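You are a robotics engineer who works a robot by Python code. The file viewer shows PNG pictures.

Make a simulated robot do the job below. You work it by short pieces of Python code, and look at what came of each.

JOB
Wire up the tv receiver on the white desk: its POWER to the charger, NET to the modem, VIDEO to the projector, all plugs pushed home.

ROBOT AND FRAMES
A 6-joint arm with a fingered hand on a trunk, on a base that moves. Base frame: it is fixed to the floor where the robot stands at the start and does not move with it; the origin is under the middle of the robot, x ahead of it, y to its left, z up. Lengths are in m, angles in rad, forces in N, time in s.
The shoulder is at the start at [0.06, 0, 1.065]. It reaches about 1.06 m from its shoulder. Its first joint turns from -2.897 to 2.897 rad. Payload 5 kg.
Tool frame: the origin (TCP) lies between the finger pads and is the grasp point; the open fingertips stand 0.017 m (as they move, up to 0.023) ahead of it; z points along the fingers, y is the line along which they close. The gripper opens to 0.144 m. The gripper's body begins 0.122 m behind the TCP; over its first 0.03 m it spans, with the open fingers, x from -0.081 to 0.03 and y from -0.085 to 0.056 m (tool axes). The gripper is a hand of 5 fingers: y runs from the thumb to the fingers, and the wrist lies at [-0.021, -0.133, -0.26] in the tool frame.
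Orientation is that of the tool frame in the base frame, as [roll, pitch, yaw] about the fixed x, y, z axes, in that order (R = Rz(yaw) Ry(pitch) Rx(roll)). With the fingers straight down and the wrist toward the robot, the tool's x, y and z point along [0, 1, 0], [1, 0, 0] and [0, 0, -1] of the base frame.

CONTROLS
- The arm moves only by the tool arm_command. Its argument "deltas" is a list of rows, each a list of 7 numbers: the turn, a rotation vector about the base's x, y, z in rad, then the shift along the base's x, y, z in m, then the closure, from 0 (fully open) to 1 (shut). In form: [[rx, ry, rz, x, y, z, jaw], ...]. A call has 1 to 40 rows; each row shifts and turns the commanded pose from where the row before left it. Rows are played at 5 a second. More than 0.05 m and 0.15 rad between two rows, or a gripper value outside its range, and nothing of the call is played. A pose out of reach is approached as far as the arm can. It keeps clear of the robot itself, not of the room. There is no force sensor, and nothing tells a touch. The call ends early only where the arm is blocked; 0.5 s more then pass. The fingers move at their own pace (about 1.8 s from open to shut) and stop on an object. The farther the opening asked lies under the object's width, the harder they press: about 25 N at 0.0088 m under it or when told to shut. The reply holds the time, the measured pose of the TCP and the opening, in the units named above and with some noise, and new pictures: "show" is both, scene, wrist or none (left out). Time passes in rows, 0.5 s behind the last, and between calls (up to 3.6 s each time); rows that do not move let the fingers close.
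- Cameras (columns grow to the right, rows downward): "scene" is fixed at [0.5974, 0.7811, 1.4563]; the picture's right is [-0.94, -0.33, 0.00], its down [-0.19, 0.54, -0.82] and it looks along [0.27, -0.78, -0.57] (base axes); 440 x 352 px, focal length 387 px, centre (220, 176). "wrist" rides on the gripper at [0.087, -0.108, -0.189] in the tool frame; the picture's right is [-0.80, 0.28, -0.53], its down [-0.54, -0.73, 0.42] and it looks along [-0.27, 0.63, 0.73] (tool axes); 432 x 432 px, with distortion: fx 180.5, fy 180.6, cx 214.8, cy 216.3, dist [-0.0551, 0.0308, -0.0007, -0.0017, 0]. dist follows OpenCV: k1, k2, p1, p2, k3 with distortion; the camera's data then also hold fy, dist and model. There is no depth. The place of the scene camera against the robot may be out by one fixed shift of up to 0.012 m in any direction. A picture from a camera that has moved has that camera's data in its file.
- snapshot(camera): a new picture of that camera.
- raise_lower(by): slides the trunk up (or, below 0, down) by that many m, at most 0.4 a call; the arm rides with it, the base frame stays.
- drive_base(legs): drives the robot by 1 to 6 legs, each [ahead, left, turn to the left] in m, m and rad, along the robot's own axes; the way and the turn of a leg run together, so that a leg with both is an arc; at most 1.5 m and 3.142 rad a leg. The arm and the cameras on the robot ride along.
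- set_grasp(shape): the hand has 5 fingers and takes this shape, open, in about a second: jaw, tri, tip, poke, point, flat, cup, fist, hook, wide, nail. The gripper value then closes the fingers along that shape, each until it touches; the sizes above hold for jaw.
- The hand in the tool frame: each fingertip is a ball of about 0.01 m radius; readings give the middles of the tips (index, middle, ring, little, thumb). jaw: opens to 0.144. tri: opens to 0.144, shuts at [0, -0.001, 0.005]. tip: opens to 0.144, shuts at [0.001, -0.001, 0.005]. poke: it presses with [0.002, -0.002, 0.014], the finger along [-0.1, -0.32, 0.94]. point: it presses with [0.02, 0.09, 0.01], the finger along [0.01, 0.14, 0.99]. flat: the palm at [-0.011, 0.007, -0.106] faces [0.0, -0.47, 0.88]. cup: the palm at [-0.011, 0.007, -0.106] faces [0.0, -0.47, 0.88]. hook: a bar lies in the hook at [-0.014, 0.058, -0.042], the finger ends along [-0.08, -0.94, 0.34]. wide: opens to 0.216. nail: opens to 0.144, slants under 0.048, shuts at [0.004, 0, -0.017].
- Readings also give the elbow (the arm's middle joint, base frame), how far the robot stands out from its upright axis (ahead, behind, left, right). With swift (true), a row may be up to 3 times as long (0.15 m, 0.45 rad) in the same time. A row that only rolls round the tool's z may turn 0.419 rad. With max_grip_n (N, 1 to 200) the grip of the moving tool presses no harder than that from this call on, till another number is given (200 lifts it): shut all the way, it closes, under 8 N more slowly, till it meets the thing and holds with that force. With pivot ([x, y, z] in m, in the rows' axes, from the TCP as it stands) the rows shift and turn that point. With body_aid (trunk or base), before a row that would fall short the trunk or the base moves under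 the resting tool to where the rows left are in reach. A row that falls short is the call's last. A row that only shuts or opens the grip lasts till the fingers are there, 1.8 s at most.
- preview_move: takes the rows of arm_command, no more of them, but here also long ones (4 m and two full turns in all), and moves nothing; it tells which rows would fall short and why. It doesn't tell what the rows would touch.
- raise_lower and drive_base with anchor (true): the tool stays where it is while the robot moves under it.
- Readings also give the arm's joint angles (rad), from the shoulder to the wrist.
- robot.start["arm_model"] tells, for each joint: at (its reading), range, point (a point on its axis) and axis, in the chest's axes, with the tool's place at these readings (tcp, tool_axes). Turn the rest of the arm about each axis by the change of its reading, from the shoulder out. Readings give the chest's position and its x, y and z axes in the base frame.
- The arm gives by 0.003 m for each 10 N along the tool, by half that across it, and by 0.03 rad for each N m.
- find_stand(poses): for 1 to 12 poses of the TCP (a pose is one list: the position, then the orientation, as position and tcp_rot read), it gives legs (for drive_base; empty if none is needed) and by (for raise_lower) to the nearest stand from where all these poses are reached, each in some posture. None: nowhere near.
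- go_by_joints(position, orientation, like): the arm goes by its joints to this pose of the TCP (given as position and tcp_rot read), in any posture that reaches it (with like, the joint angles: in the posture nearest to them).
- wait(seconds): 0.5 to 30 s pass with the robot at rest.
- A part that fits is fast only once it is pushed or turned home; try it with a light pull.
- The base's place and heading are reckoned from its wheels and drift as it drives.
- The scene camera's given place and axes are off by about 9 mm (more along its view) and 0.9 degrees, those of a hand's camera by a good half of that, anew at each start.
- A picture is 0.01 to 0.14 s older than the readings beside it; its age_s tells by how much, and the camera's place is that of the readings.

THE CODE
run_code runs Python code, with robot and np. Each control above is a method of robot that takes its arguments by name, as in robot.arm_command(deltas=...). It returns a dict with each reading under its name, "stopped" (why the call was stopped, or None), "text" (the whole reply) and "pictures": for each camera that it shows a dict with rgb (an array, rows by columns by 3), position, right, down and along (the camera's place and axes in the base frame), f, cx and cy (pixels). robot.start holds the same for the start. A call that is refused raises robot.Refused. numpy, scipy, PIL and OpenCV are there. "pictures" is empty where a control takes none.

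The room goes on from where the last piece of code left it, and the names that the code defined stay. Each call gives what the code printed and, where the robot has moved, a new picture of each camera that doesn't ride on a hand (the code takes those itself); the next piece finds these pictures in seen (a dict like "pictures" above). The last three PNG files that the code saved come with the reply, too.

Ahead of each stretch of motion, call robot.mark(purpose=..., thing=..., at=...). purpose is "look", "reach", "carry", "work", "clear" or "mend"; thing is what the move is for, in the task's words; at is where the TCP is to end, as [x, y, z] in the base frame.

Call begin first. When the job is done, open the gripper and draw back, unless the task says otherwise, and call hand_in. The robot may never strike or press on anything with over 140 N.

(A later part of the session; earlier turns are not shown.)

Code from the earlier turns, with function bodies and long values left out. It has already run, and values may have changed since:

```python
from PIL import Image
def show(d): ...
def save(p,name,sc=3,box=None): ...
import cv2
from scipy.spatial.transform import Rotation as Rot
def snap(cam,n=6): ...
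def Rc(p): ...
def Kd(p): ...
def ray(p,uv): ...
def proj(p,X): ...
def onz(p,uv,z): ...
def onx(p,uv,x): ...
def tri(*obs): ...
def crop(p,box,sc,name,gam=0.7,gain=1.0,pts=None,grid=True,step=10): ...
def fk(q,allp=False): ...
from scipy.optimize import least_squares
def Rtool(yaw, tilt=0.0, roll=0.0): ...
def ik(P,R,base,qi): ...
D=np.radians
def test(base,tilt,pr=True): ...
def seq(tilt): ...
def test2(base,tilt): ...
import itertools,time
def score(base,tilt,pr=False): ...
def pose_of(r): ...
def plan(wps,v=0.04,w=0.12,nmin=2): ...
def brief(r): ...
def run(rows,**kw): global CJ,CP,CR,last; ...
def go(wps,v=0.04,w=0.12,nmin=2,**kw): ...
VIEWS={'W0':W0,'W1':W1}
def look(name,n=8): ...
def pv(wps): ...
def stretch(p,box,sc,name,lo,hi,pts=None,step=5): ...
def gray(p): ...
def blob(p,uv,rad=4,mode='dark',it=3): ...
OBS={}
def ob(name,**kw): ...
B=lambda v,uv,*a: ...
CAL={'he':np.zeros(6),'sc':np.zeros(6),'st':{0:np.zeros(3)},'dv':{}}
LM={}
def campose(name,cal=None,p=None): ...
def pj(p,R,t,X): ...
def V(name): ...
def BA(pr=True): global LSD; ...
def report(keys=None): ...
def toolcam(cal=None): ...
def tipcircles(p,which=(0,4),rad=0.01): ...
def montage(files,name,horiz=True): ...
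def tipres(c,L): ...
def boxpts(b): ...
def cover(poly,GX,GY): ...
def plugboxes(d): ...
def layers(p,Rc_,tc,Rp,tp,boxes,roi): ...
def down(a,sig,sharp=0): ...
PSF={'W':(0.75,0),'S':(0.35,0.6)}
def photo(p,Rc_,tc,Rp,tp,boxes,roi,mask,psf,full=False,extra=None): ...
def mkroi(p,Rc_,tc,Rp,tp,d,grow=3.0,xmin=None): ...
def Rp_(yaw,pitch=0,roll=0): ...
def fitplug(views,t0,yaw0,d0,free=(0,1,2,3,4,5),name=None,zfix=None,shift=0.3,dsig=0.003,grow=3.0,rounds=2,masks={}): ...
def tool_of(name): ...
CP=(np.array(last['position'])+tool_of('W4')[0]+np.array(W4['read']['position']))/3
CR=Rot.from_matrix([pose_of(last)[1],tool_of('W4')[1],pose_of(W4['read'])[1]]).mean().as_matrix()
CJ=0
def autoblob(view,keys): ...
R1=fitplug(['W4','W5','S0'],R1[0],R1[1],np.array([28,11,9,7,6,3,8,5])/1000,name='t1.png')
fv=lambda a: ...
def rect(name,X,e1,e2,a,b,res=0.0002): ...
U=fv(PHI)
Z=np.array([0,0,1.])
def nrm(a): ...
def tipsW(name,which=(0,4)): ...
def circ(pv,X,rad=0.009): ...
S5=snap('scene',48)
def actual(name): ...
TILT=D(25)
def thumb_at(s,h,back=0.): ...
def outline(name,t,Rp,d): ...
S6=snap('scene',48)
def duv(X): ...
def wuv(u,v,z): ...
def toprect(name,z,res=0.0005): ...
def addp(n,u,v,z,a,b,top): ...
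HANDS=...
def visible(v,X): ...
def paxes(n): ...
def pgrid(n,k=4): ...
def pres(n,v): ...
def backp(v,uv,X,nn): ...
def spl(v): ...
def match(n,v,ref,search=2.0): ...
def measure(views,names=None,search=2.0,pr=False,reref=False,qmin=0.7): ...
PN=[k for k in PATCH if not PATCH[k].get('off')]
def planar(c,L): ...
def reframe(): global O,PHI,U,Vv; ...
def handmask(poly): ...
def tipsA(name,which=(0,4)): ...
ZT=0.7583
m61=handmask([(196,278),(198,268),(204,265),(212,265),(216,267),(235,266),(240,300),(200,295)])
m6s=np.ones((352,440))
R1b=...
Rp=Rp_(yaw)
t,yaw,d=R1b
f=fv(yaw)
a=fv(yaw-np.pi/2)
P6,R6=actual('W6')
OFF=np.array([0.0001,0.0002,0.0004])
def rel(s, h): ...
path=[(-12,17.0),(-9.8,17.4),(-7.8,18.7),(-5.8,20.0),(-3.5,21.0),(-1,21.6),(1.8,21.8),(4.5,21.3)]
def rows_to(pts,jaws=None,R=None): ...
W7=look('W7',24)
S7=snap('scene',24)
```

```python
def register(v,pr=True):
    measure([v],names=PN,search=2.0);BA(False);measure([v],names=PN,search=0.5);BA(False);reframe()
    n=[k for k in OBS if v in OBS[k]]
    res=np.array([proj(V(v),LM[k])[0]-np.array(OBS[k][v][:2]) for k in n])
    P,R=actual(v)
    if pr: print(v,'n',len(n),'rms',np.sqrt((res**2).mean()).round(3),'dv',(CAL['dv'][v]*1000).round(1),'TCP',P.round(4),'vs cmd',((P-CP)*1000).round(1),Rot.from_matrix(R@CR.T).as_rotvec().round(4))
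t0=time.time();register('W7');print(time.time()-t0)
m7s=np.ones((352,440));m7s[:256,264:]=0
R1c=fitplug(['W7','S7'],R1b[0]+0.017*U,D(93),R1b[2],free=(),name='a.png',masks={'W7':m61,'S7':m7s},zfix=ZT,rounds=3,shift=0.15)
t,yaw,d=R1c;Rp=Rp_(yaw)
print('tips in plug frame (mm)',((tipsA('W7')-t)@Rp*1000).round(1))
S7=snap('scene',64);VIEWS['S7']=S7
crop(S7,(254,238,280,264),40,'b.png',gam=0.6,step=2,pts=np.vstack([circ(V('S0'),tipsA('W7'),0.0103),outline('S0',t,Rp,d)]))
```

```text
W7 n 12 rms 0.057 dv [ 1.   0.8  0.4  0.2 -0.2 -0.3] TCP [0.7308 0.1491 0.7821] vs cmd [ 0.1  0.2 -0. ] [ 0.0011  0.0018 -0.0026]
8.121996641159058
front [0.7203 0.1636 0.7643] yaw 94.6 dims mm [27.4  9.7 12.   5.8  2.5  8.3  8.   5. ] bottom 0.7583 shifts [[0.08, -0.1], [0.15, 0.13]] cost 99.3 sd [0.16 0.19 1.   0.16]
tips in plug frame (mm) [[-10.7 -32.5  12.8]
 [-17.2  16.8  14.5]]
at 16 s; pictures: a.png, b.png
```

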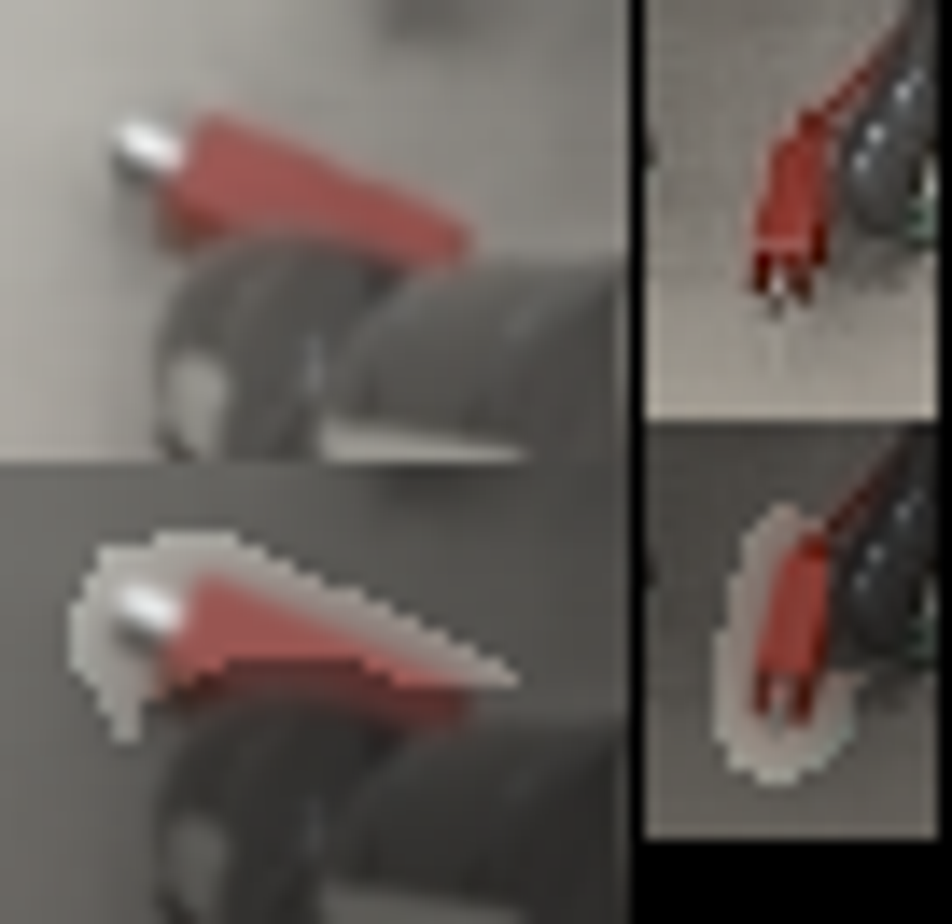

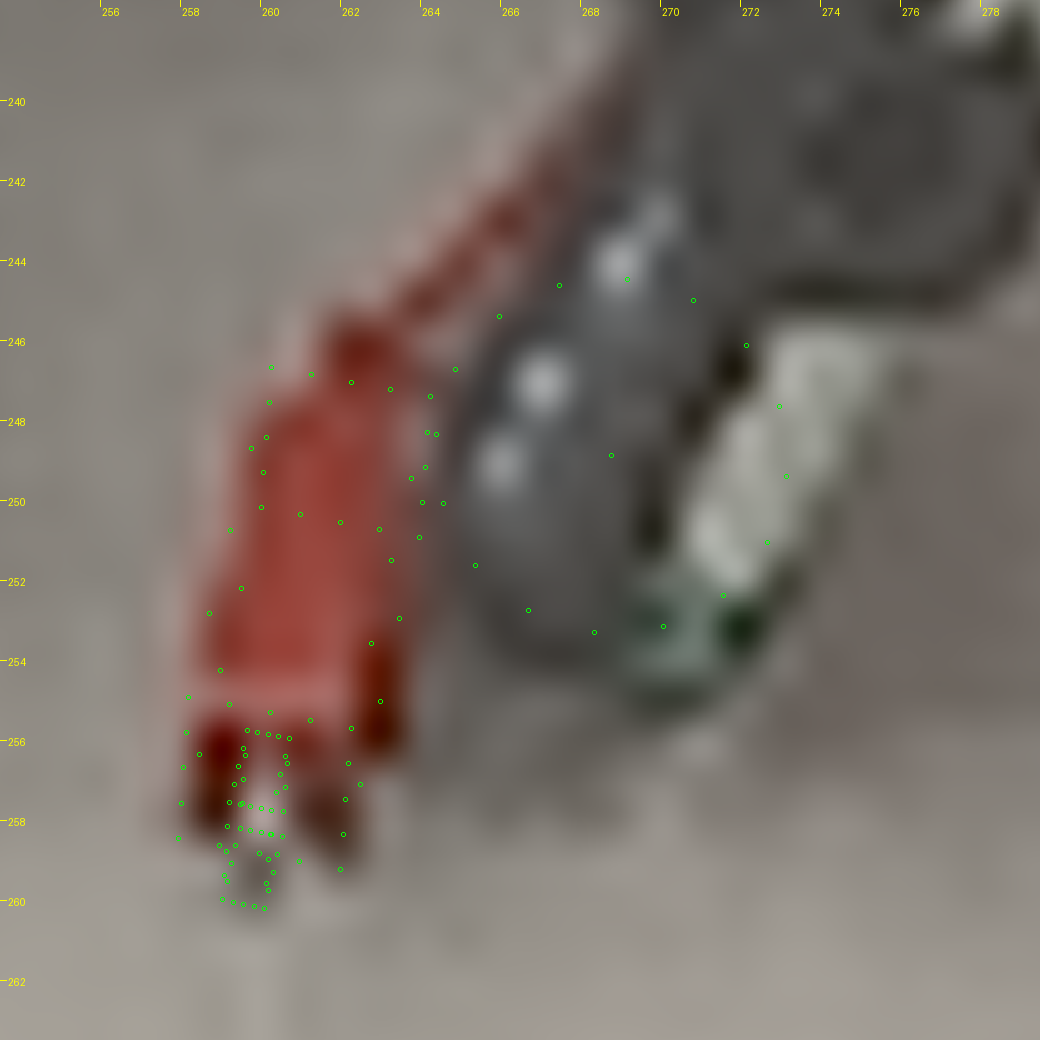

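```python
t,yaw,d=R1c;f=fv(yaw);a=fv(yaw-np.pi/2);Rg=Rtool(yaw,TILT)
def idx_tool(j): return np.array([0.0003,0.0082+(1-j)*0.0725,0.0053])
def thb_tool(j): return np.array([0.0002,-0.0117+(j-1)*0.0725,0.0036])
print(idx_tool(0.8),thb_tool(0.8))
OFF=np.array([0.0002,0.0002,0.0])
def idx_at(s,h,j,x=-15):   # s from the plug's near face, h over the desk
    return np.array([t[0],t[1],ZT])+f*x/1000+a*(s/1000-d[1]/2)+Z*h/1000-Rg@idx_tool(j)-OFF
robot.mark(purpose='work',thing='POWER lead plug (roll it flat)',at=idx_at(6.5,24.5,0.9).tolist())
P1=CP+Z*0.010-a*0.004
rows=plan([(P1,CR,0.82,0.008),(idx_at(8,31,0.9),Rg,0.9,0.012),(idx_at(6.5,29,0.9),Rg,0.9,0.003),(idx_at(6.5,24.5,0.9),Rg,0.9,0.003)])
print(len(rows));r=run(rows)
W8=look('W8',24);S8=snap('scene',32);VIEWS['S8']=S8;register('W8')
print('tips in plug frame (mm)',((tipsA('W8')-t)@Rp_(yaw)*1000).round(1))
crop(S8,(248,228,298,266),22,'a.png',gam=0.6,step=2,pts=np.vstack([circ(V('S0'),tipsA('W8'),0.009),outline('S0',t,Rp_(yaw),d)]))
crop(W8,(180,228,245,300),13,'b.png',gam=0.6,step=5,pts=outline('W8',t,Rp_(yaw),d))
```

```text
[0.0003 0.0227 0.0053] [ 0.0002 -0.0262  0.0036]
7
t 18.2 stop None pos [0.7071 0.1439 0.7873] err mm [-0.7 -0.9 -0.2] rot err [ 0.0028 -0.0012  0.0015] open 0.0134
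  idx [0.0015, 0.0096, 0.0044] thumb [0.0014, -0.0117, 0.0031] q [0.435, -0.096, 0.0, 2.398, 0.965, 0.709, -1.283] chest [0.2006, 0.0796, 0.9025]
W8 n 14 rms 0.042 dv [-0.   0.2 -0.9 -0.8 -0.1 -0.2] TCP [0.7074 0.1448 0.7882] vs cmd [-0.4 -0.1  0.7] [ 0.0034 -0.0002  0.0015]
tips in plug frame (mm) [[-14.5   4.8  20.6]
 [-15.2  26.1  21.7]]
at 18 s; pictures: scene, a.png, b.png
```

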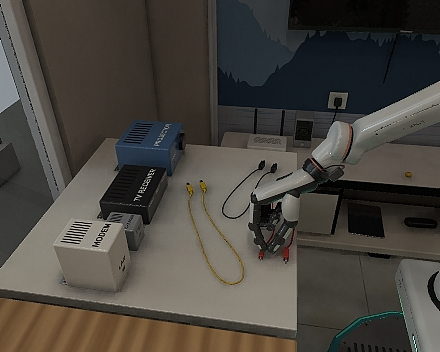

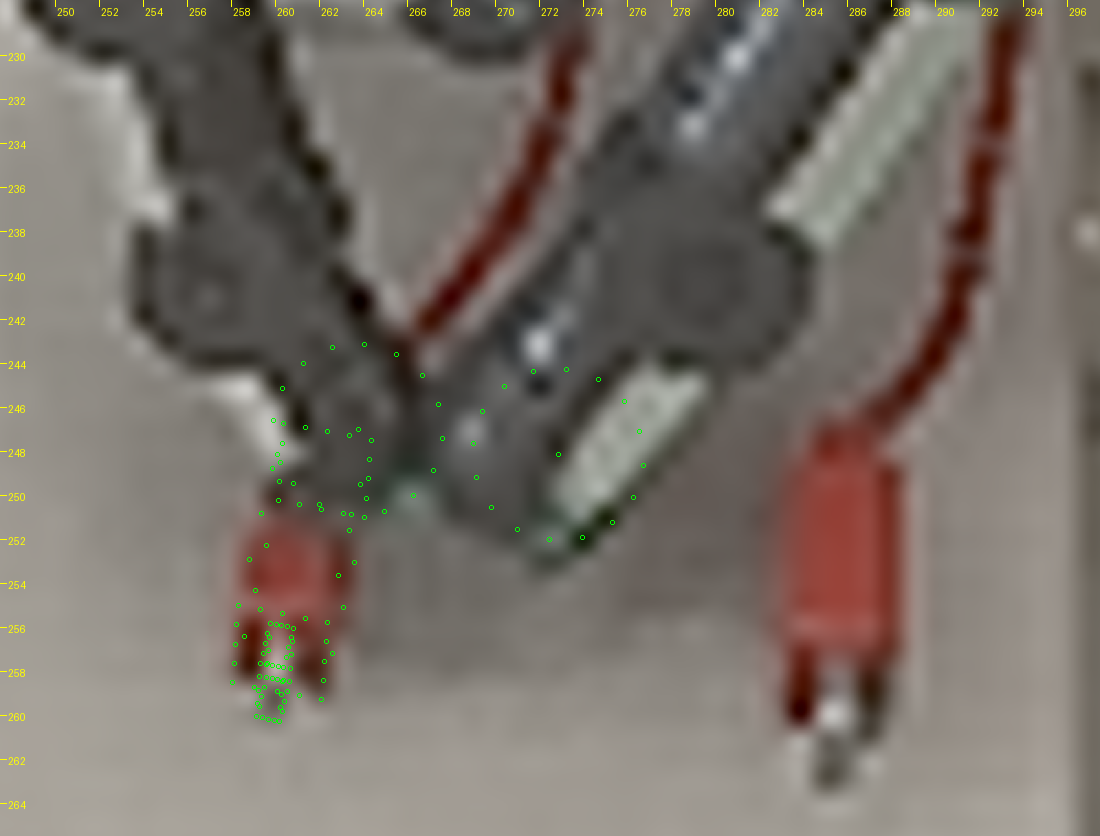

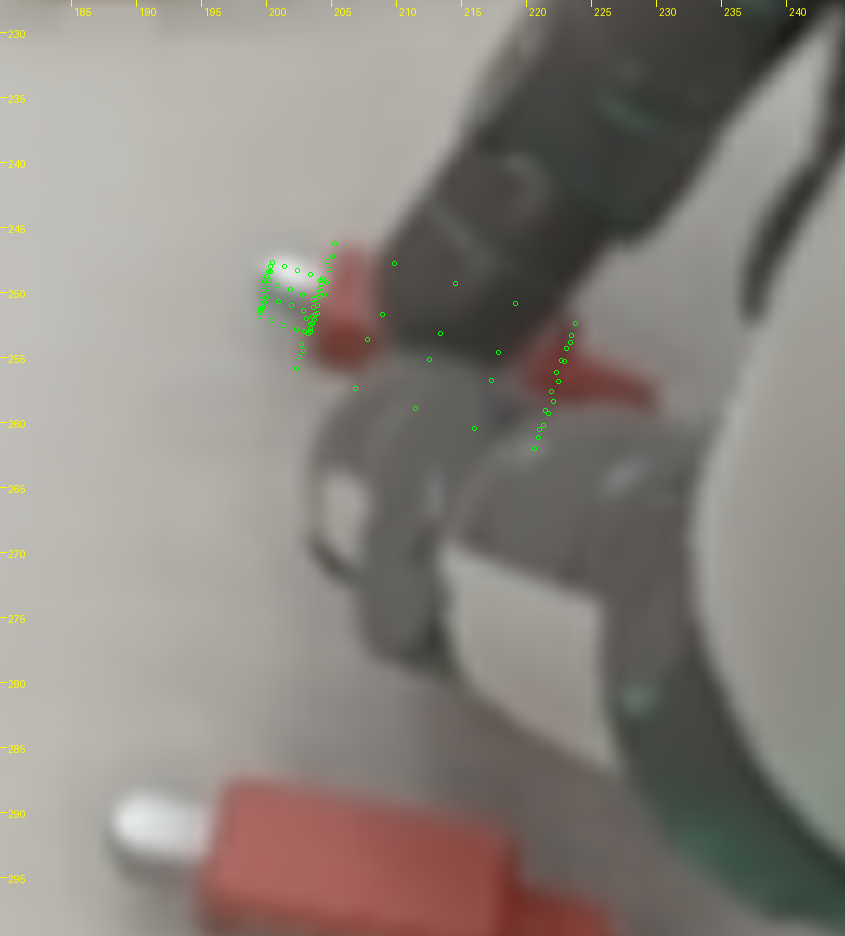

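```python
r=robot.wait(seconds=0.5);last=r;print(r['text']);brief(r)
S8b=snap('scene',16);W8b=look('W8b',16)
crop(S8b,(248,228,298,266),22,'a.png',gam=0.6,step=2)
```

```text
clock: 18.7
position: [0.7077, 0.1434, 0.7903]
tcp_rot: [3.136, -0.439, 1.656]
opening: 0.0137
shape: tip
fingertips: [[0.0012, 0.0145, 0.0062], [-0.0119, -0.0049, -0.0674], [-0.0351, -0.0095, -0.0787], [-0.0511, -0.0113, -0.0884], [-0.0002, -0.0186, 0.0035]]
joint angles: [0.435, -0.099, 0.0, 2.396, 0.963, 0.71, -1.283]
elbow: [0.2638, 0.0882, 1.2588]
trunk travel left (down, up): [-0.313, 0.277]
robot x, y, heading: [0.2032, 0.0818, 0.172]
stands out: [0.568, 0.319, 0.319, 0.319]
chest position: [0.2003, 0.0796, 0.9026]
chest axes: [[0.9851, 0.1723, -0.0001], [-0.1723, 0.9851, -0.0002], [0.0, 0.0002, 1.0]]
t 18.7 stop None pos [0.7077 0.1434 0.7903] err mm [-0.1 -1.4  2.8] rot err [ 0.0031 -0.0048  0.0018] open 0.0137
  idx [0.0012, 0.0145, 0.0062] thumb [-0.0002, -0.0186, 0.0035] q [0.435, -0.099, 0.0, 2.396, 0.963, 0.71, -1.283] chest [0.2003, 0.0796, 0.9026]
at 20 s; pictures: scene, a.png
```

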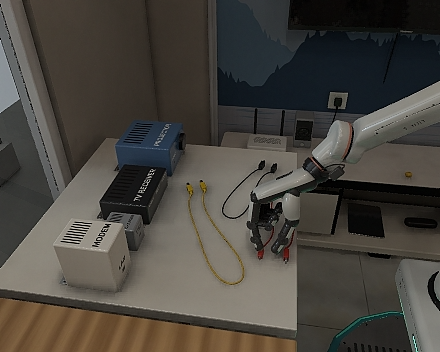

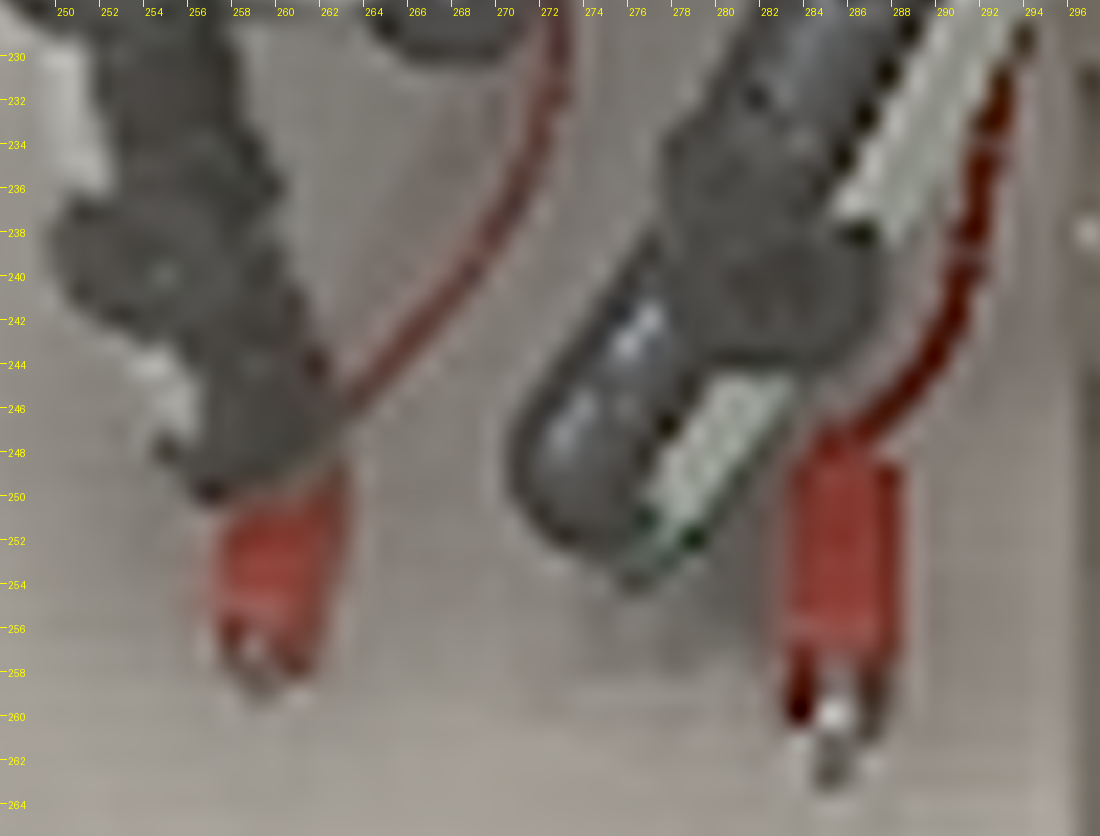

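```python
def settle(n=30):
    prev=None
    for i in range(n):
        r=robot.snapshot(camera='wrist');p=r['pictures']['wrist'];cur=np.r_[p['position'],p['along']]
        if prev is not None and np.abs(cur-prev).max()==0: break
        prev=cur
    return i
print(settle())
S9=snap('scene',32);W9=look('W9',24);VIEWS['S9']=S9;register('W9')
print(robot.preview_move(deltas=[[0,0,0,0,0,0,CJ]])['text'],CP)
print('tips in plug frame (mm)',((tipsA('W9')-t)@Rp_(yaw)*1000).round(1))
crop(S9,(246,232,284,264),28,'a.png',gam=0.6,step=2,pts=np.vstack([circ(V('S0'),tipsA('W9'),0.009),outline('S0',t,Rp_(yaw),d)]))
crop(W9,(180,228,245,300),13,'b.png',gam=0.6,step=5,pts=outline('W9',t,Rp_(yaw),d))
```

```text
1
W9 n 14 rms 0.05 dv [ 0.1  0.5 -1.  -0.4  0.3  0.1] TCP [0.7084 0.144  0.7902] vs cmd [ 0.6 -0.8  2.7] [ 0.0029 -0.0062  0.0024]
every row is in reach
fingertips at the last pose, as now bent (base frame): [[0.724, 0.149, 0.783], [0.706, 0.105, 0.843], [0.703, 0.079, 0.844], [0.704, 0.06, 0.845], [0.689, 0.144, 0.783]] [0.7077639  0.14483308 0.78747665]
tips in plug frame (mm) [[-14.8  -1.1  20.9]
 [-17.3  32.   22.5]]
at 20 s; pictures: scene, a.png, b.png
```

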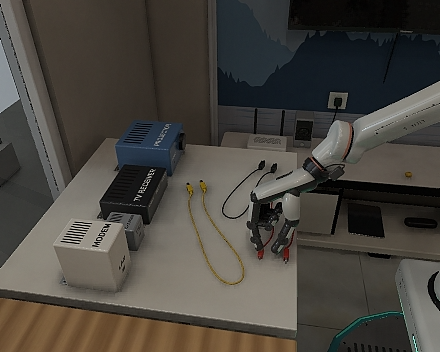

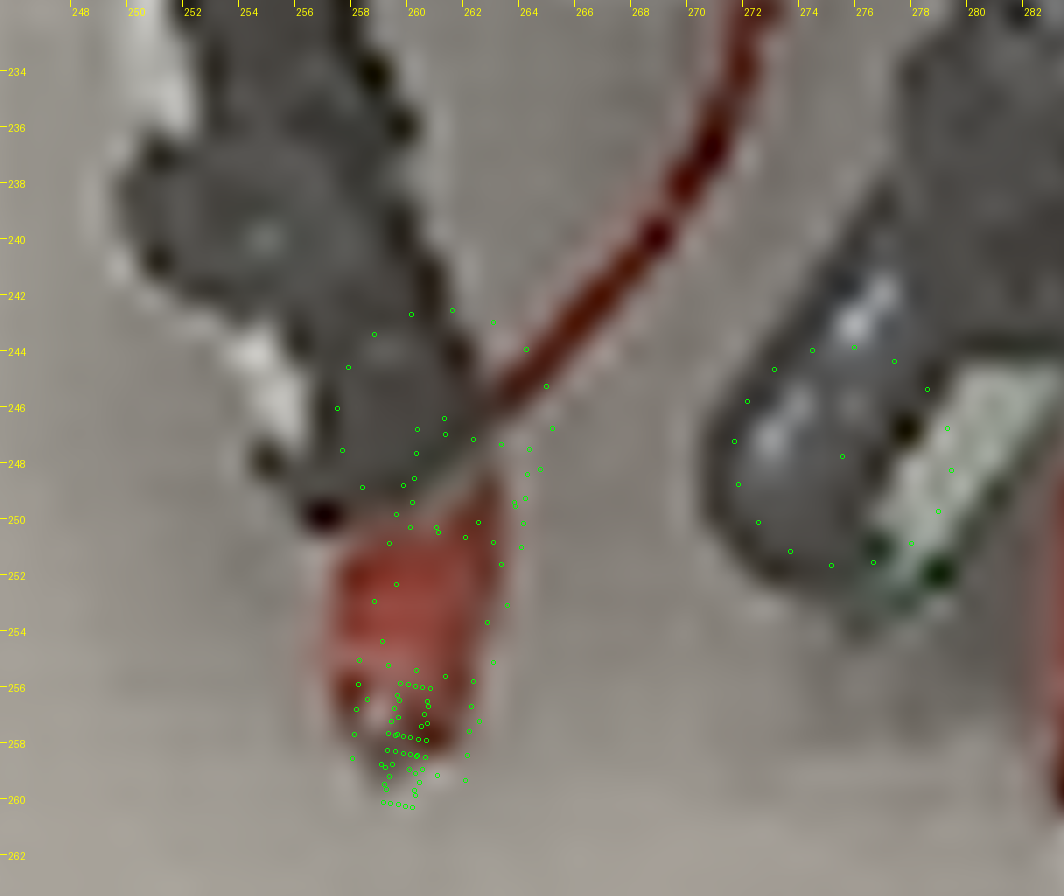

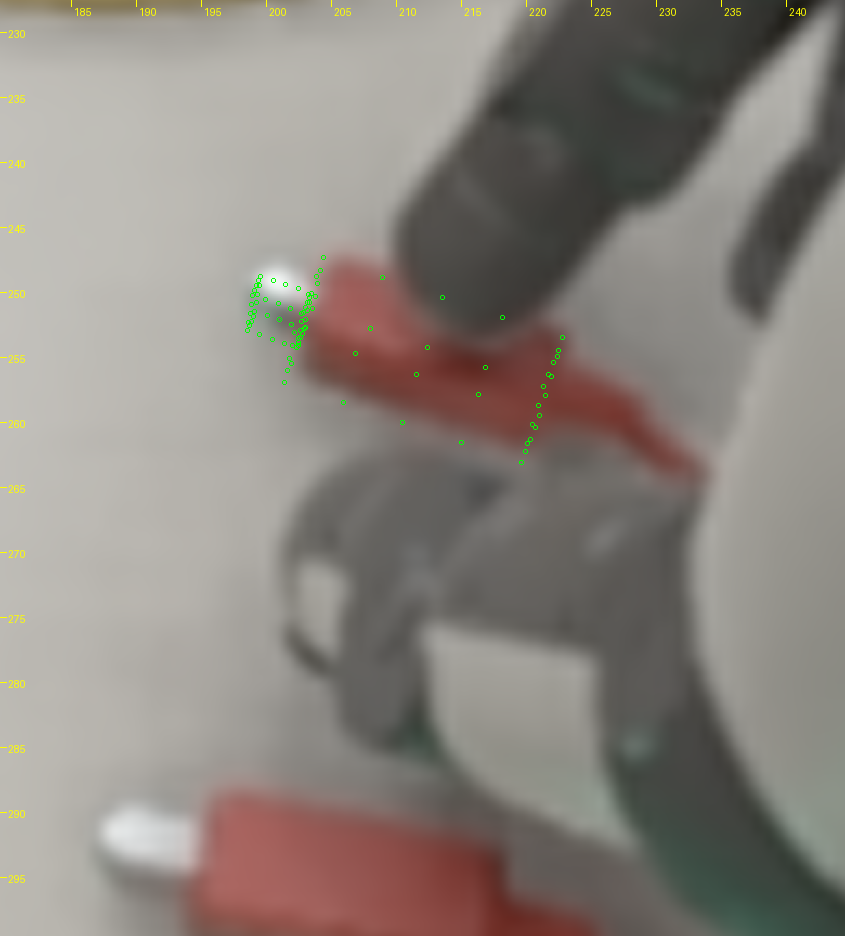

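```python
P0=CP.copy()
pts=[P0+a*s/1000+Z*h/1000 for s,h in [(1.5,0.7),(4,1.0),(6.5,1.0),(9,0.8),(11.5,0.3),(14,-0.7),(16,-1.5)]]
robot.mark(purpose='work',thing='POWER lead plug (roll it flat)',at=pts[-1].tolist())
r=run(rows_to(pts));print(settle())
S10=snap('scene',32);W10=look('W10',24);VIEWS['S10']=S10;register('W10')
crop(S10,(238,232,276,264),28,'a.png',gam=0.6,step=2,pts=circ(V('S0'),tipsA('W10'),0.009))
crop(W10,(180,228,245,300),13,'b.png',gam=0.6,step=5)
```

```text
t 22.0 stop None pos [0.7232 0.1451 0.7846] err mm [-0.5 -1.  -1.4] rot err [ 0.0026  0.0007 -0.0006] open 0.0137
  idx [0.0008, 0.0167, 0.0072] thumb [-0.0002, -0.0186, 0.0035] q [0.417, -0.047, 0.0, 2.354, 0.979, 0.693, -1.278] chest [0.2008, 0.0796, 0.9025]
1
W10 n 14 rms 0.055 dv [ 0.7 -0.3 -0.4 -0.4  0.5 -0.5] TCP [0.7241 0.146  0.786 ] vs cmd [ 0.3 -0.1  0. ] [0.0025 0.0005 0.0039]
at 22 s; pictures: scene, a.png, b.png
```

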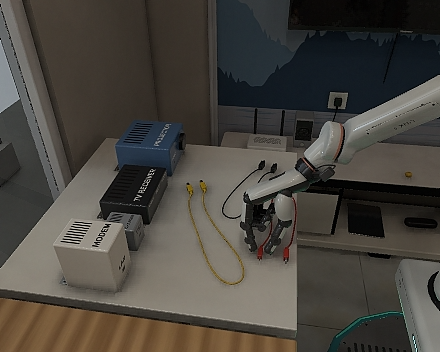

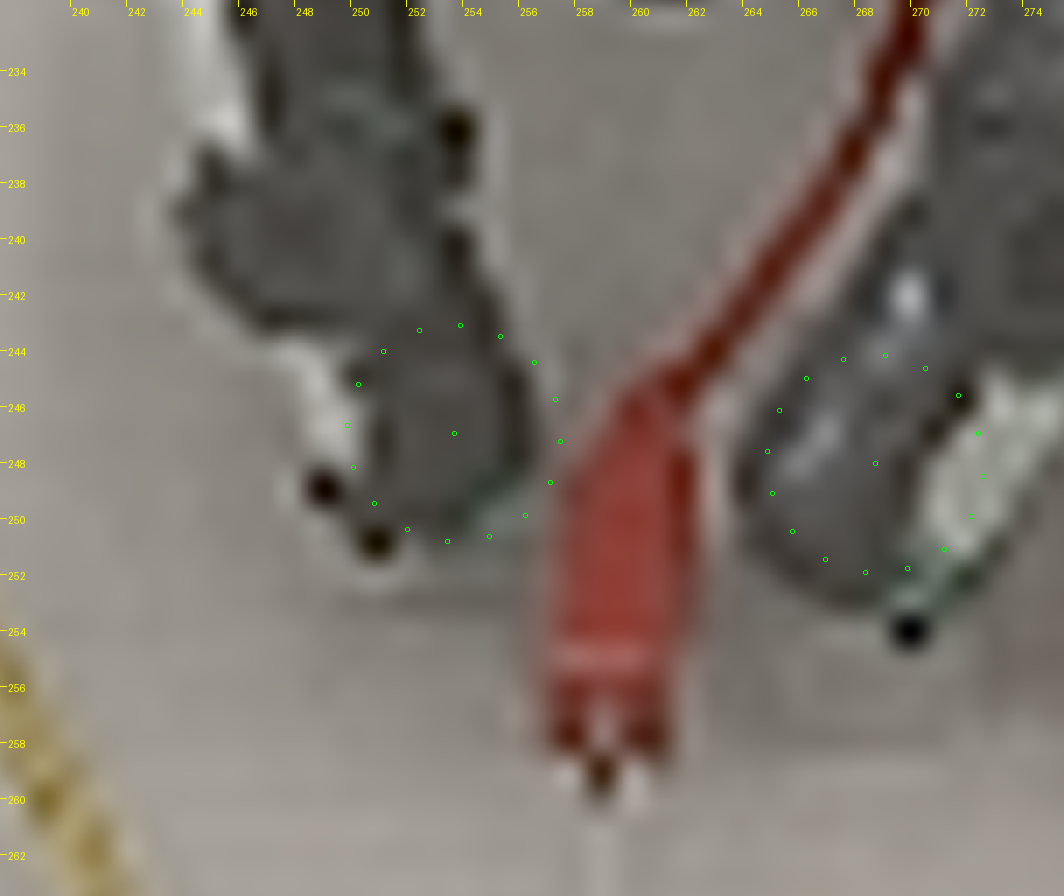

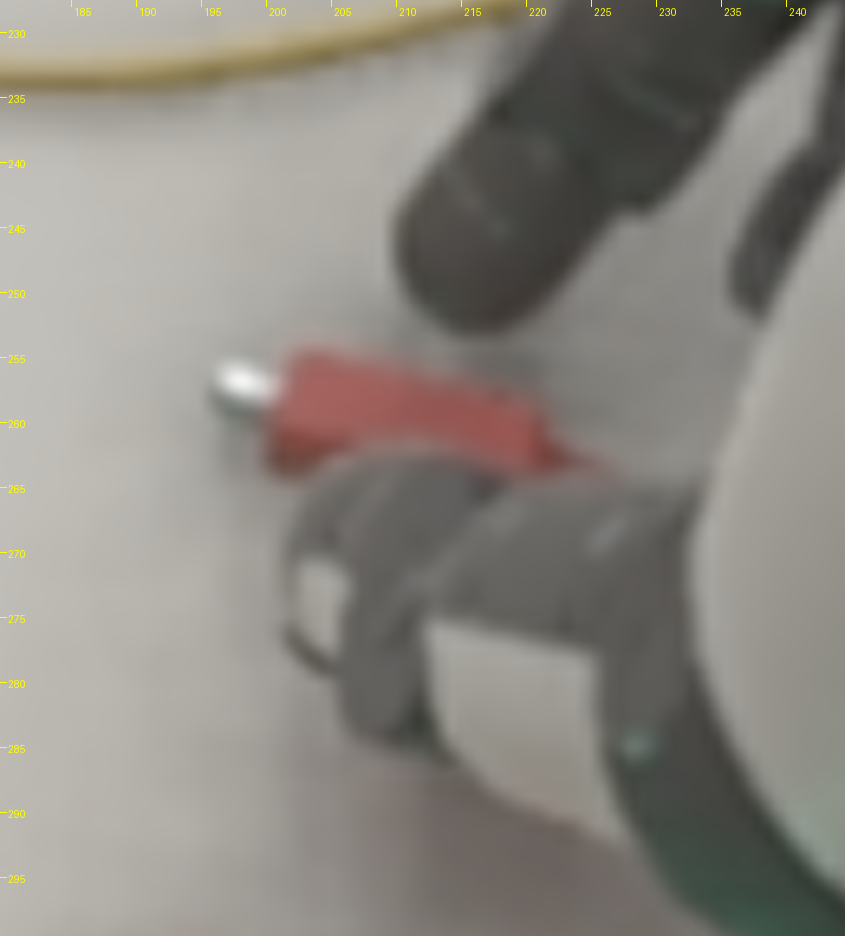

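```python
def fit6(views,t0,R0,d,masks={},name=None,prior=(0.004,0.004,0.004,0.5,0.5,0.5),shift=0.15,grow=3.0,rounds=3,cams=None,ontable=False,pr=True,extra=None):
    cams=cams or {v:campose(v) for v in views};bx=plugboxes(d);L=0.015
    x=np.zeros(6+2*len(views));piv=np.array([-d[0]/2,0,0])
    def un(x):
        R=R0@Rot.from_rotvec(x[3:6]/1000/L).as_matrix();t=t0+R0@(x[:3]/1000+piv)-R@piv
        return t,R,x[6:].reshape(-1,2)
    def pv_(v,s):
        p=dict(VIEWS[v]);p['cx']=p['cx']+s[0];p['cy']=p['cy']+s[1];return p
    pri=np.r_[prior[:3],np.array(prior[3:])*L]*1000
    for it in range(rounds):
        t,R,sh=un(x);ro={v:mkroi(pv_(v,s),*cams[v],R,t,d,grow) for v,s in zip(views,sh)}
        for v in masks:
            roi,m=ro[v];ro[v]=(roi,m*masks[v][roi[1]:roi[3],roi[0]:roi[2]])
        def f(x):
            t,R,sh=un(x);out=[photo(pv_(v,s),*cams[v],R,t,bx,*ro[v],PSF[v[0]])/(12 if v[0]=='W' else 25) for v,s in zip(views,sh)]
            if ontable: out.append([((boxpts(bx[1])@R.T+t)[:,2].min()-ZT)/0.0002])
            if extra is not None: out.append(extra(t,R))
            return np.concatenate(out+[sh.ravel()/shift,x[:6]/pri])
        def jac(x):
            f0=f(x);return np.array([(f(x+0.04*e)-f0)/0.04 for e in np.eye(len(x))]).T
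        s=least_squares(lambda y:f(y-1),x+1,jac=lambda y:jac(y-1),max_nfev=12,xtol=1e-5,ftol=1e-3);x=s.x-1
    t,R,sh=un(x);sd=np.sqrt(np.diag(np.linalg.pinv(s.jac.T@s.jac)))
    e=np.degrees(Rot.from_matrix(R).as_euler('xyz'))
    if pr: print('front',t.round(4),'roll %.1f pitch-up %.1f yaw %.1f'%(e[0],-e[1],e[2]),'shifts',sh.round(2).tolist(),'cost',round(s.cost,1),'sd mm',sd[:3].round(2),'deg',np.degrees(sd[3:6]/1000/L).round(1))
    if name:
        ims=[]
        for v,s_ in zip(views,sh):
            M,I,c=photo(pv_(v,s_),*cams[v],R,t,bx,*ro[v],PSF[v[0]],True);m=ro[v][1][...,None]
            ims.append(np.vstack([I,M*m+I*(1-m)*0.5]))
        H=max(i.shape[0] for i in ims);im=np.hstack([np.pad(i,((0,H-i.shape[0]),(0,1),(0,0))) for i in ims]);sc=min(14,1400//im.shape[1])
        Image.fromarray((np.clip(im/255,0,1)**0.7*255).astype(np.uint8)).resize((im.shape[1]*sc,im.shape[0]*sc),Image.BICUBIC).save(name)
    return t,R,s.cost
def pmask(polys,shape=(432,432)):
    m=np.ones(shape,np.uint8)
    for p in polys: cv2.fillPoly(m,[np.round(np.array(p)).astype(np.int32)],0)
    return m.astype(float)
DR1=R1b[2]
mw=pmask([[(208,246),(210,252),(215,255),(221,253),(230,243),(220,230)],[(199,272),(203,263),(210,261),(220,261),(240,262),(240,300),(200,290)]])
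ms=pmask([[(250,240),(250,250),(257,251),(261,250),(264,247),(264,240)]],(352,440))
for r0 in (5,20,35):
    F9=fit6(['W9','S9'],R1c[0]+0.002*a,Rp_(R1c[1],0,D(r0)),DR1,masks={'W9':mw,'S9':ms},name='a.png' if r0==20 else None,ontable=True)
mw=pmask([[(208,246),(210,252),(215,255),(221,253),(230,243),(220,230)],[(199,272),(203,262),(210,260),(220,263),(240,262),(240,300),(200,290)]])
ms=pmask([[(250,240),(250,251),(256,251),(257,247),(256,240)],[(263,246),(263,253),(272,256),(272,240),(267,240)]],(352,440))
F10=fit6(['W10','S10'],R1c[0]+0.003*a,Rp_(D(98)),DR1,masks={'W10':mw,'S10':ms},name='b.png',ontable=True)
print(((F9[0]-R1c[0])@Rp_(R1c[1])*1000).round(1),((F10[0]-R1c[0])@Rp_(R1c[1])*1000).round(1))
```

```text
front [0.7217 0.1625 0.7645] roll 10.0 pitch-up -16.1 yaw 94.6 shifts [[-0.05, 0.26], [-0.33, 0.08]] cost 265.5 sd mm [0.2  0.26 0.25] deg [1.  0.9 0.7]
front [0.7216 0.1625 0.7646] roll 10.9 pitch-up -13.7 yaw 95.6 shifts [[-0.12, 0.27], [-0.3, 0.07]] cost 267.8 sd mm [0.17 0.29 0.22] deg [1.  0.9 0.9]
front [0.7216 0.1627 0.7646] roll 10.8 pitch-up -14.7 yaw 95.4 shifts [[0.09, 0.32], [-0.31, 0.04]] cost 268.1 sd mm [0.2  0.31 0.19] deg [1.  0.7 0.9]
front [0.723  0.1638 0.7642] roll -0.2 pitch-up -0.9 yaw 97.7 shifts [[-0.04, 0.06], [-0.05, -0.09]] cost 166.5 sd mm [0.22 0.22 0.32] deg [1.3 1.1 0.5]
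[-1.  -1.2  0.3] [ 0.  -2.8 -0.1]
at 22 s; pictures: a.png, b.png
```

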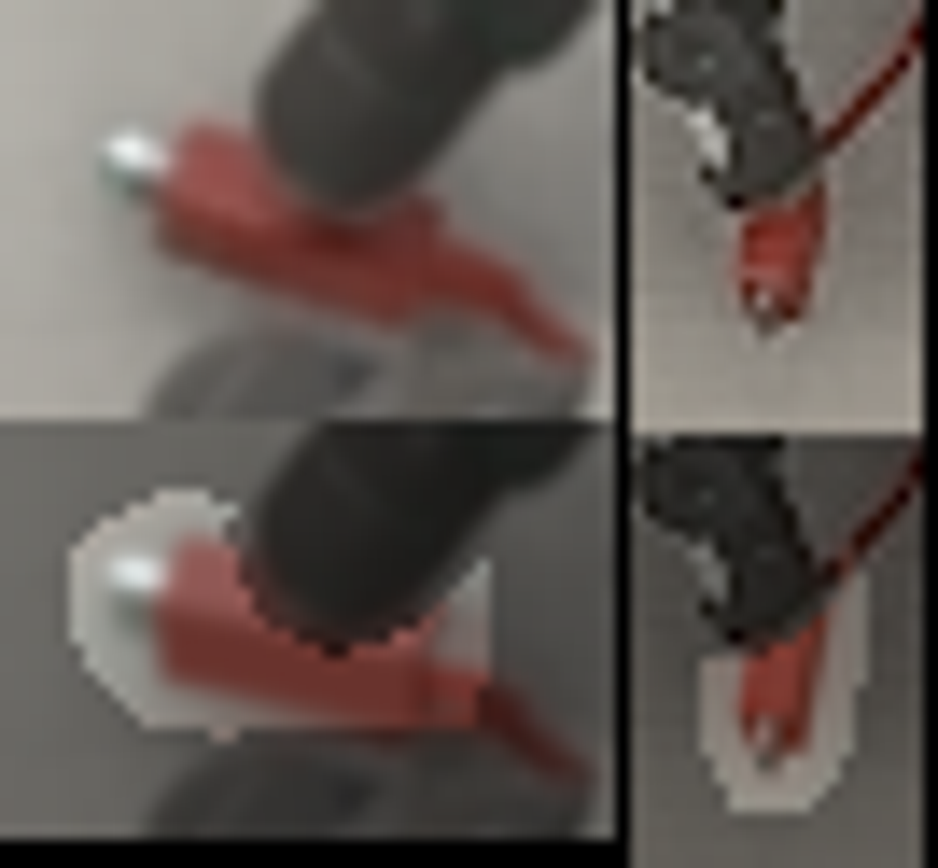

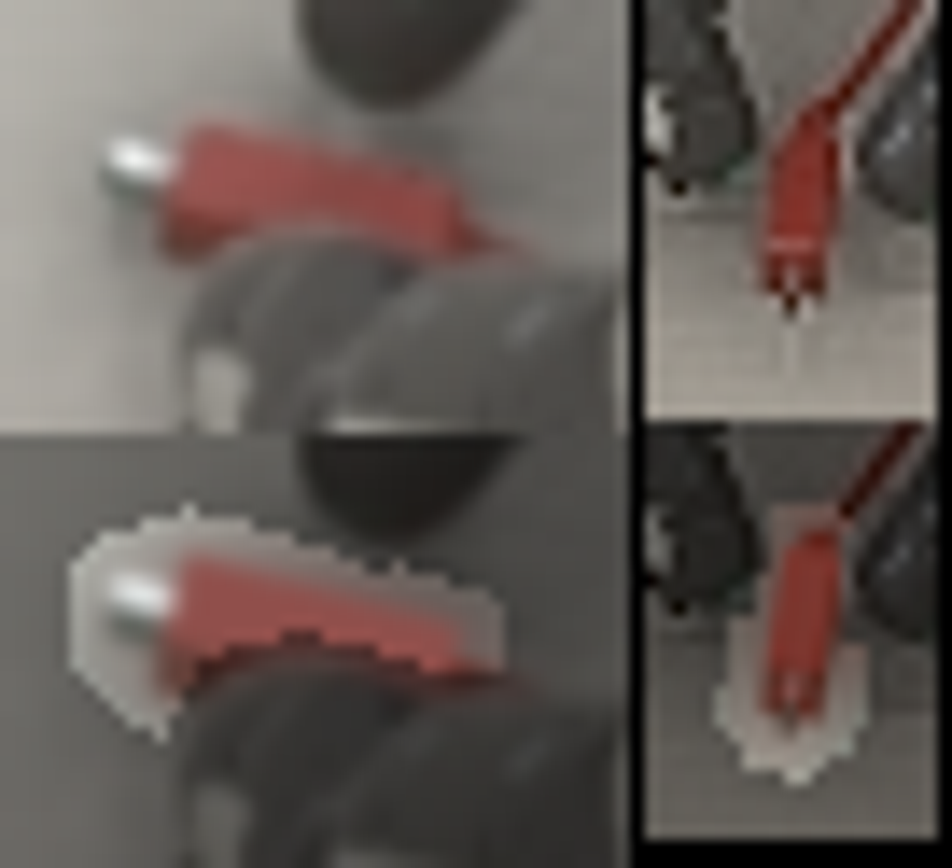

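```python
t=F10[0];yaw=Rot.from_matrix(F10[1]).as_euler('xyz')[2];d=DR1;f=fv(yaw);a=fv(yaw-np.pi/2);Rg=Rtool(yaw,TILT)
base=(0.2005,0.0796,0.172,0.9025)
for tl in (25,10,0):
    for y in (0.06,0.0):
        P=np.array([t[0],t[1],ZT+0.025])-0.015*f-a*y
        print(tl,y,ik(P,Rtool(yaw,D(tl)),base,last['joint angles'])[0].round(2))
robot.mark(purpose='mend',thing='POWER lead plug (roll it flat)',at=(CP+Z*0.018).tolist())
r=go([(CP+Z*0.018,Rg,CJ)],v=0.01)
last=robot.set_grasp(shape='nail');CJ=0.0;print(last['fingertips'])
def ix(j): return np.array([0.0009,0.0756-0.0655*j,0.006])
Pt=np.array([t[0],t[1],ZT])+f*-0.0145+a*(0.0075-d[1]/2)+Z*0.030-Rg@ix(0.28)
rows=plan([(Pt,Rg,0.28)],v=0.016);print(len(rows),robot.preview_move(deltas=rows)['text'].split('\n')[0])
r=run(rows);settle()
S11=snap('scene',32);W11=look('W11',24);VIEWS['S11']=S11;HANDS['W11']=HANDS['W0'];register('W11')
print('tips in plug frame (mm)',((tipsA('W11')-t)@Rp_(yaw)*1000).round(1))
crop(S11,(242,226,284,264),26,'a.png',gam=0.6,step=2,pts=np.vstack([circ(V('S0'),tipsA('W11'),0.009),outline('S0',t,Rp_(yaw),d)]))
crop(W11,(190,195,255,260),14,'b.png',gam=0.6,step=5,pts=np.vstack([outline('W11',t,Rp_(yaw),d),tipcircles(W11,(0,),0.009)]))
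```

```text
25 0.06 [ 0.49 -0.17  0.    2.48  0.92  0.79 -1.38]
25 0.0 [ 0.42 -0.02  0.    2.33  0.96  0.73 -1.32]
10 0.06 [ 0.29 -0.29  0.    2.51  0.64  0.49 -0.95]
10 0.0 [ 0.25 -0.12  0.    2.36  0.65  0.45 -0.9 ]
0 0.06 [ 0.13 -0.33  0.    2.52  0.09  0.36 -0.34]
0 0.0 [ 0.11 -0.15  0.    2.36  0.08  0.33 -0.3 ]
t 23.1 stop None pos [0.7241 0.1458 0.8039] err mm [ 0.4 -0.3 -0.1] rot err [ 0.0009 -0.0013 -0.0007] open 0.0137
  idx [0.0008, 0.0167, 0.0072] thumb [-0.0002, -0.0186, 0.0035] q [0.428, -0.063, 0.0, 2.314, 0.88, 0.768, -1.251] chest [0.2007, 0.0796, 0.9025]
[[0.0001, 0.0765, 0.0057], [-0.0119, -0.0049, -0.0674], [-0.0351, -0.0095, -0.0787], [-0.0511, -0.0113, -0.0884], [-0.0003, -0.0804, 0.0035]]
5 every row is in reach
t 25.7 stop None pos [0.6711 0.1395 0.793 ] err mm [-0.2  0.7 -0.4] rot err [ 0.0028 -0.0011 -0.0017] open 0.1035
  idx [-0.0001, 0.0597, 0.0058] thumb [-0.0004, -0.0613, 0.0045] q [0.49, -0.18, 0.0, 2.464, 0.897, 0.801, -1.344] chest [0.2006, 0.0796, 0.9025]
W11 n 14 rms 0.043 dv [ 0.7 -0.  -1.8 -0.6 -0.1 -0.1] TCP [0.6714 0.14   0.7935] vs cmd [0.  1.2 0.1] [ 0.0004 -0.0021 -0.0014]
tips in plug frame (mm) [[-14.4  -5.3  24.1]
 [-15.1 115.7  24.8]]
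at 26 s; pictures: scene, a.png, b.png
```

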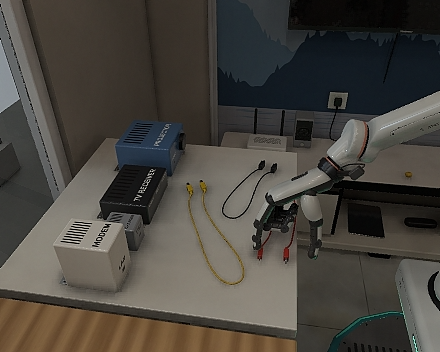

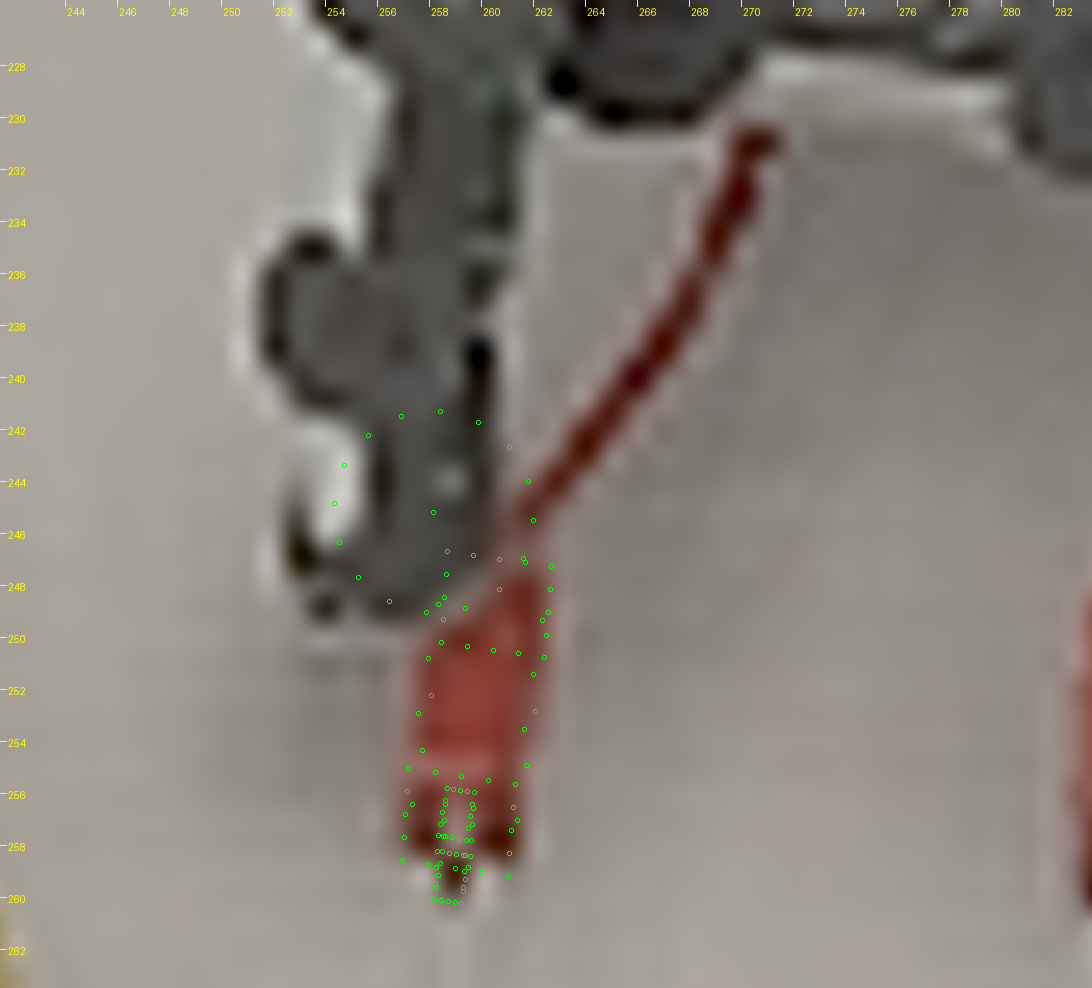

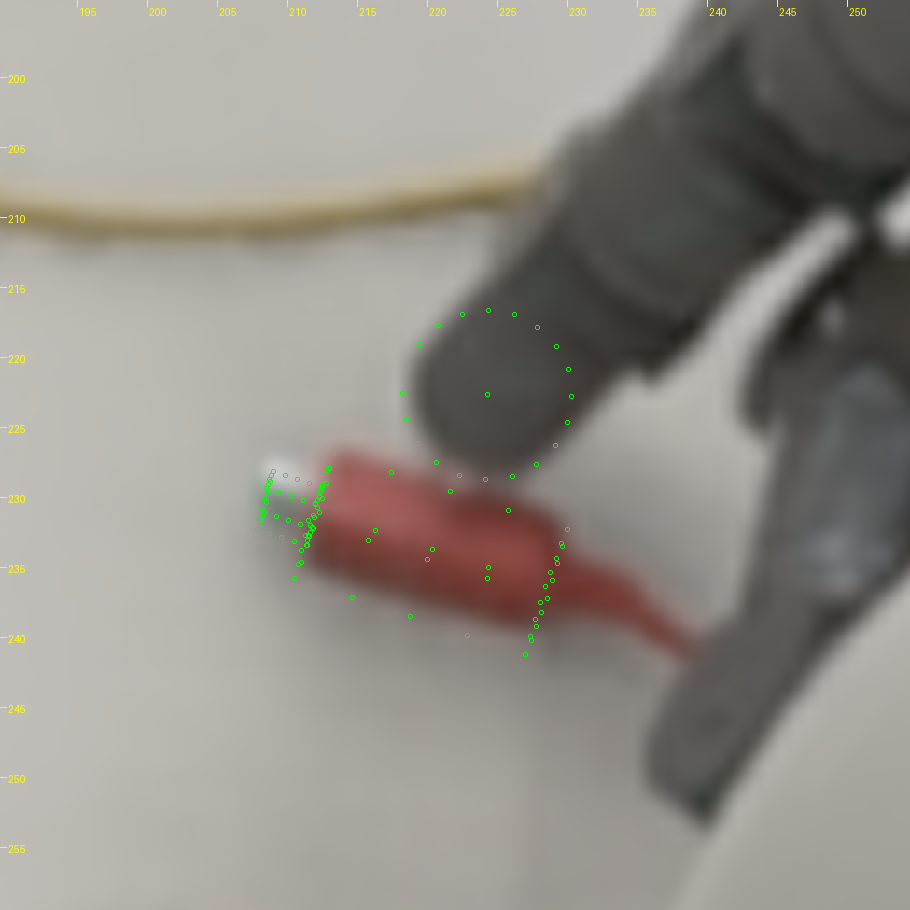

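```python
P0=CP.copy()-a*0.0043-Z*0.008   # first touch expected here
robot.mark(purpose='mend',thing='POWER lead plug (roll it flat)',at=(P0-Z*0.002).tolist())
r=run(rows_to([P0+Z*0.005+a*0.001,P0+Z*0.001,P0-Z*0.002]));settle()
S12=snap('scene',24);W12=look('W12',16);VIEWS['S12']=S12
print('cam-derived',((tool_of('W12')[0]-CP)*1000).round(1))
crop(S12,(242,226,284,264),26,'a.png',gam=0.6,step=2,pts=outline('S0',t,Rp_(yaw),d))
```

```text
t 26.8 stop None pos [0.668  0.1387 0.7852] err mm [0.9 0.4 1.8] rot err [ 0.003  -0.0093 -0.0015] open 0.1
  idx [0.0008, 0.0608, 0.0044] thumb [0.0, -0.0639, 0.0037] q [0.499, -0.171, 0.0, 2.484, 0.935, 0.792, -1.396] chest [0.2003, 0.0796, 0.9026]
cam-derived [1.  1.5 2.6]
at 27 s; pictures: scene, a.png
```

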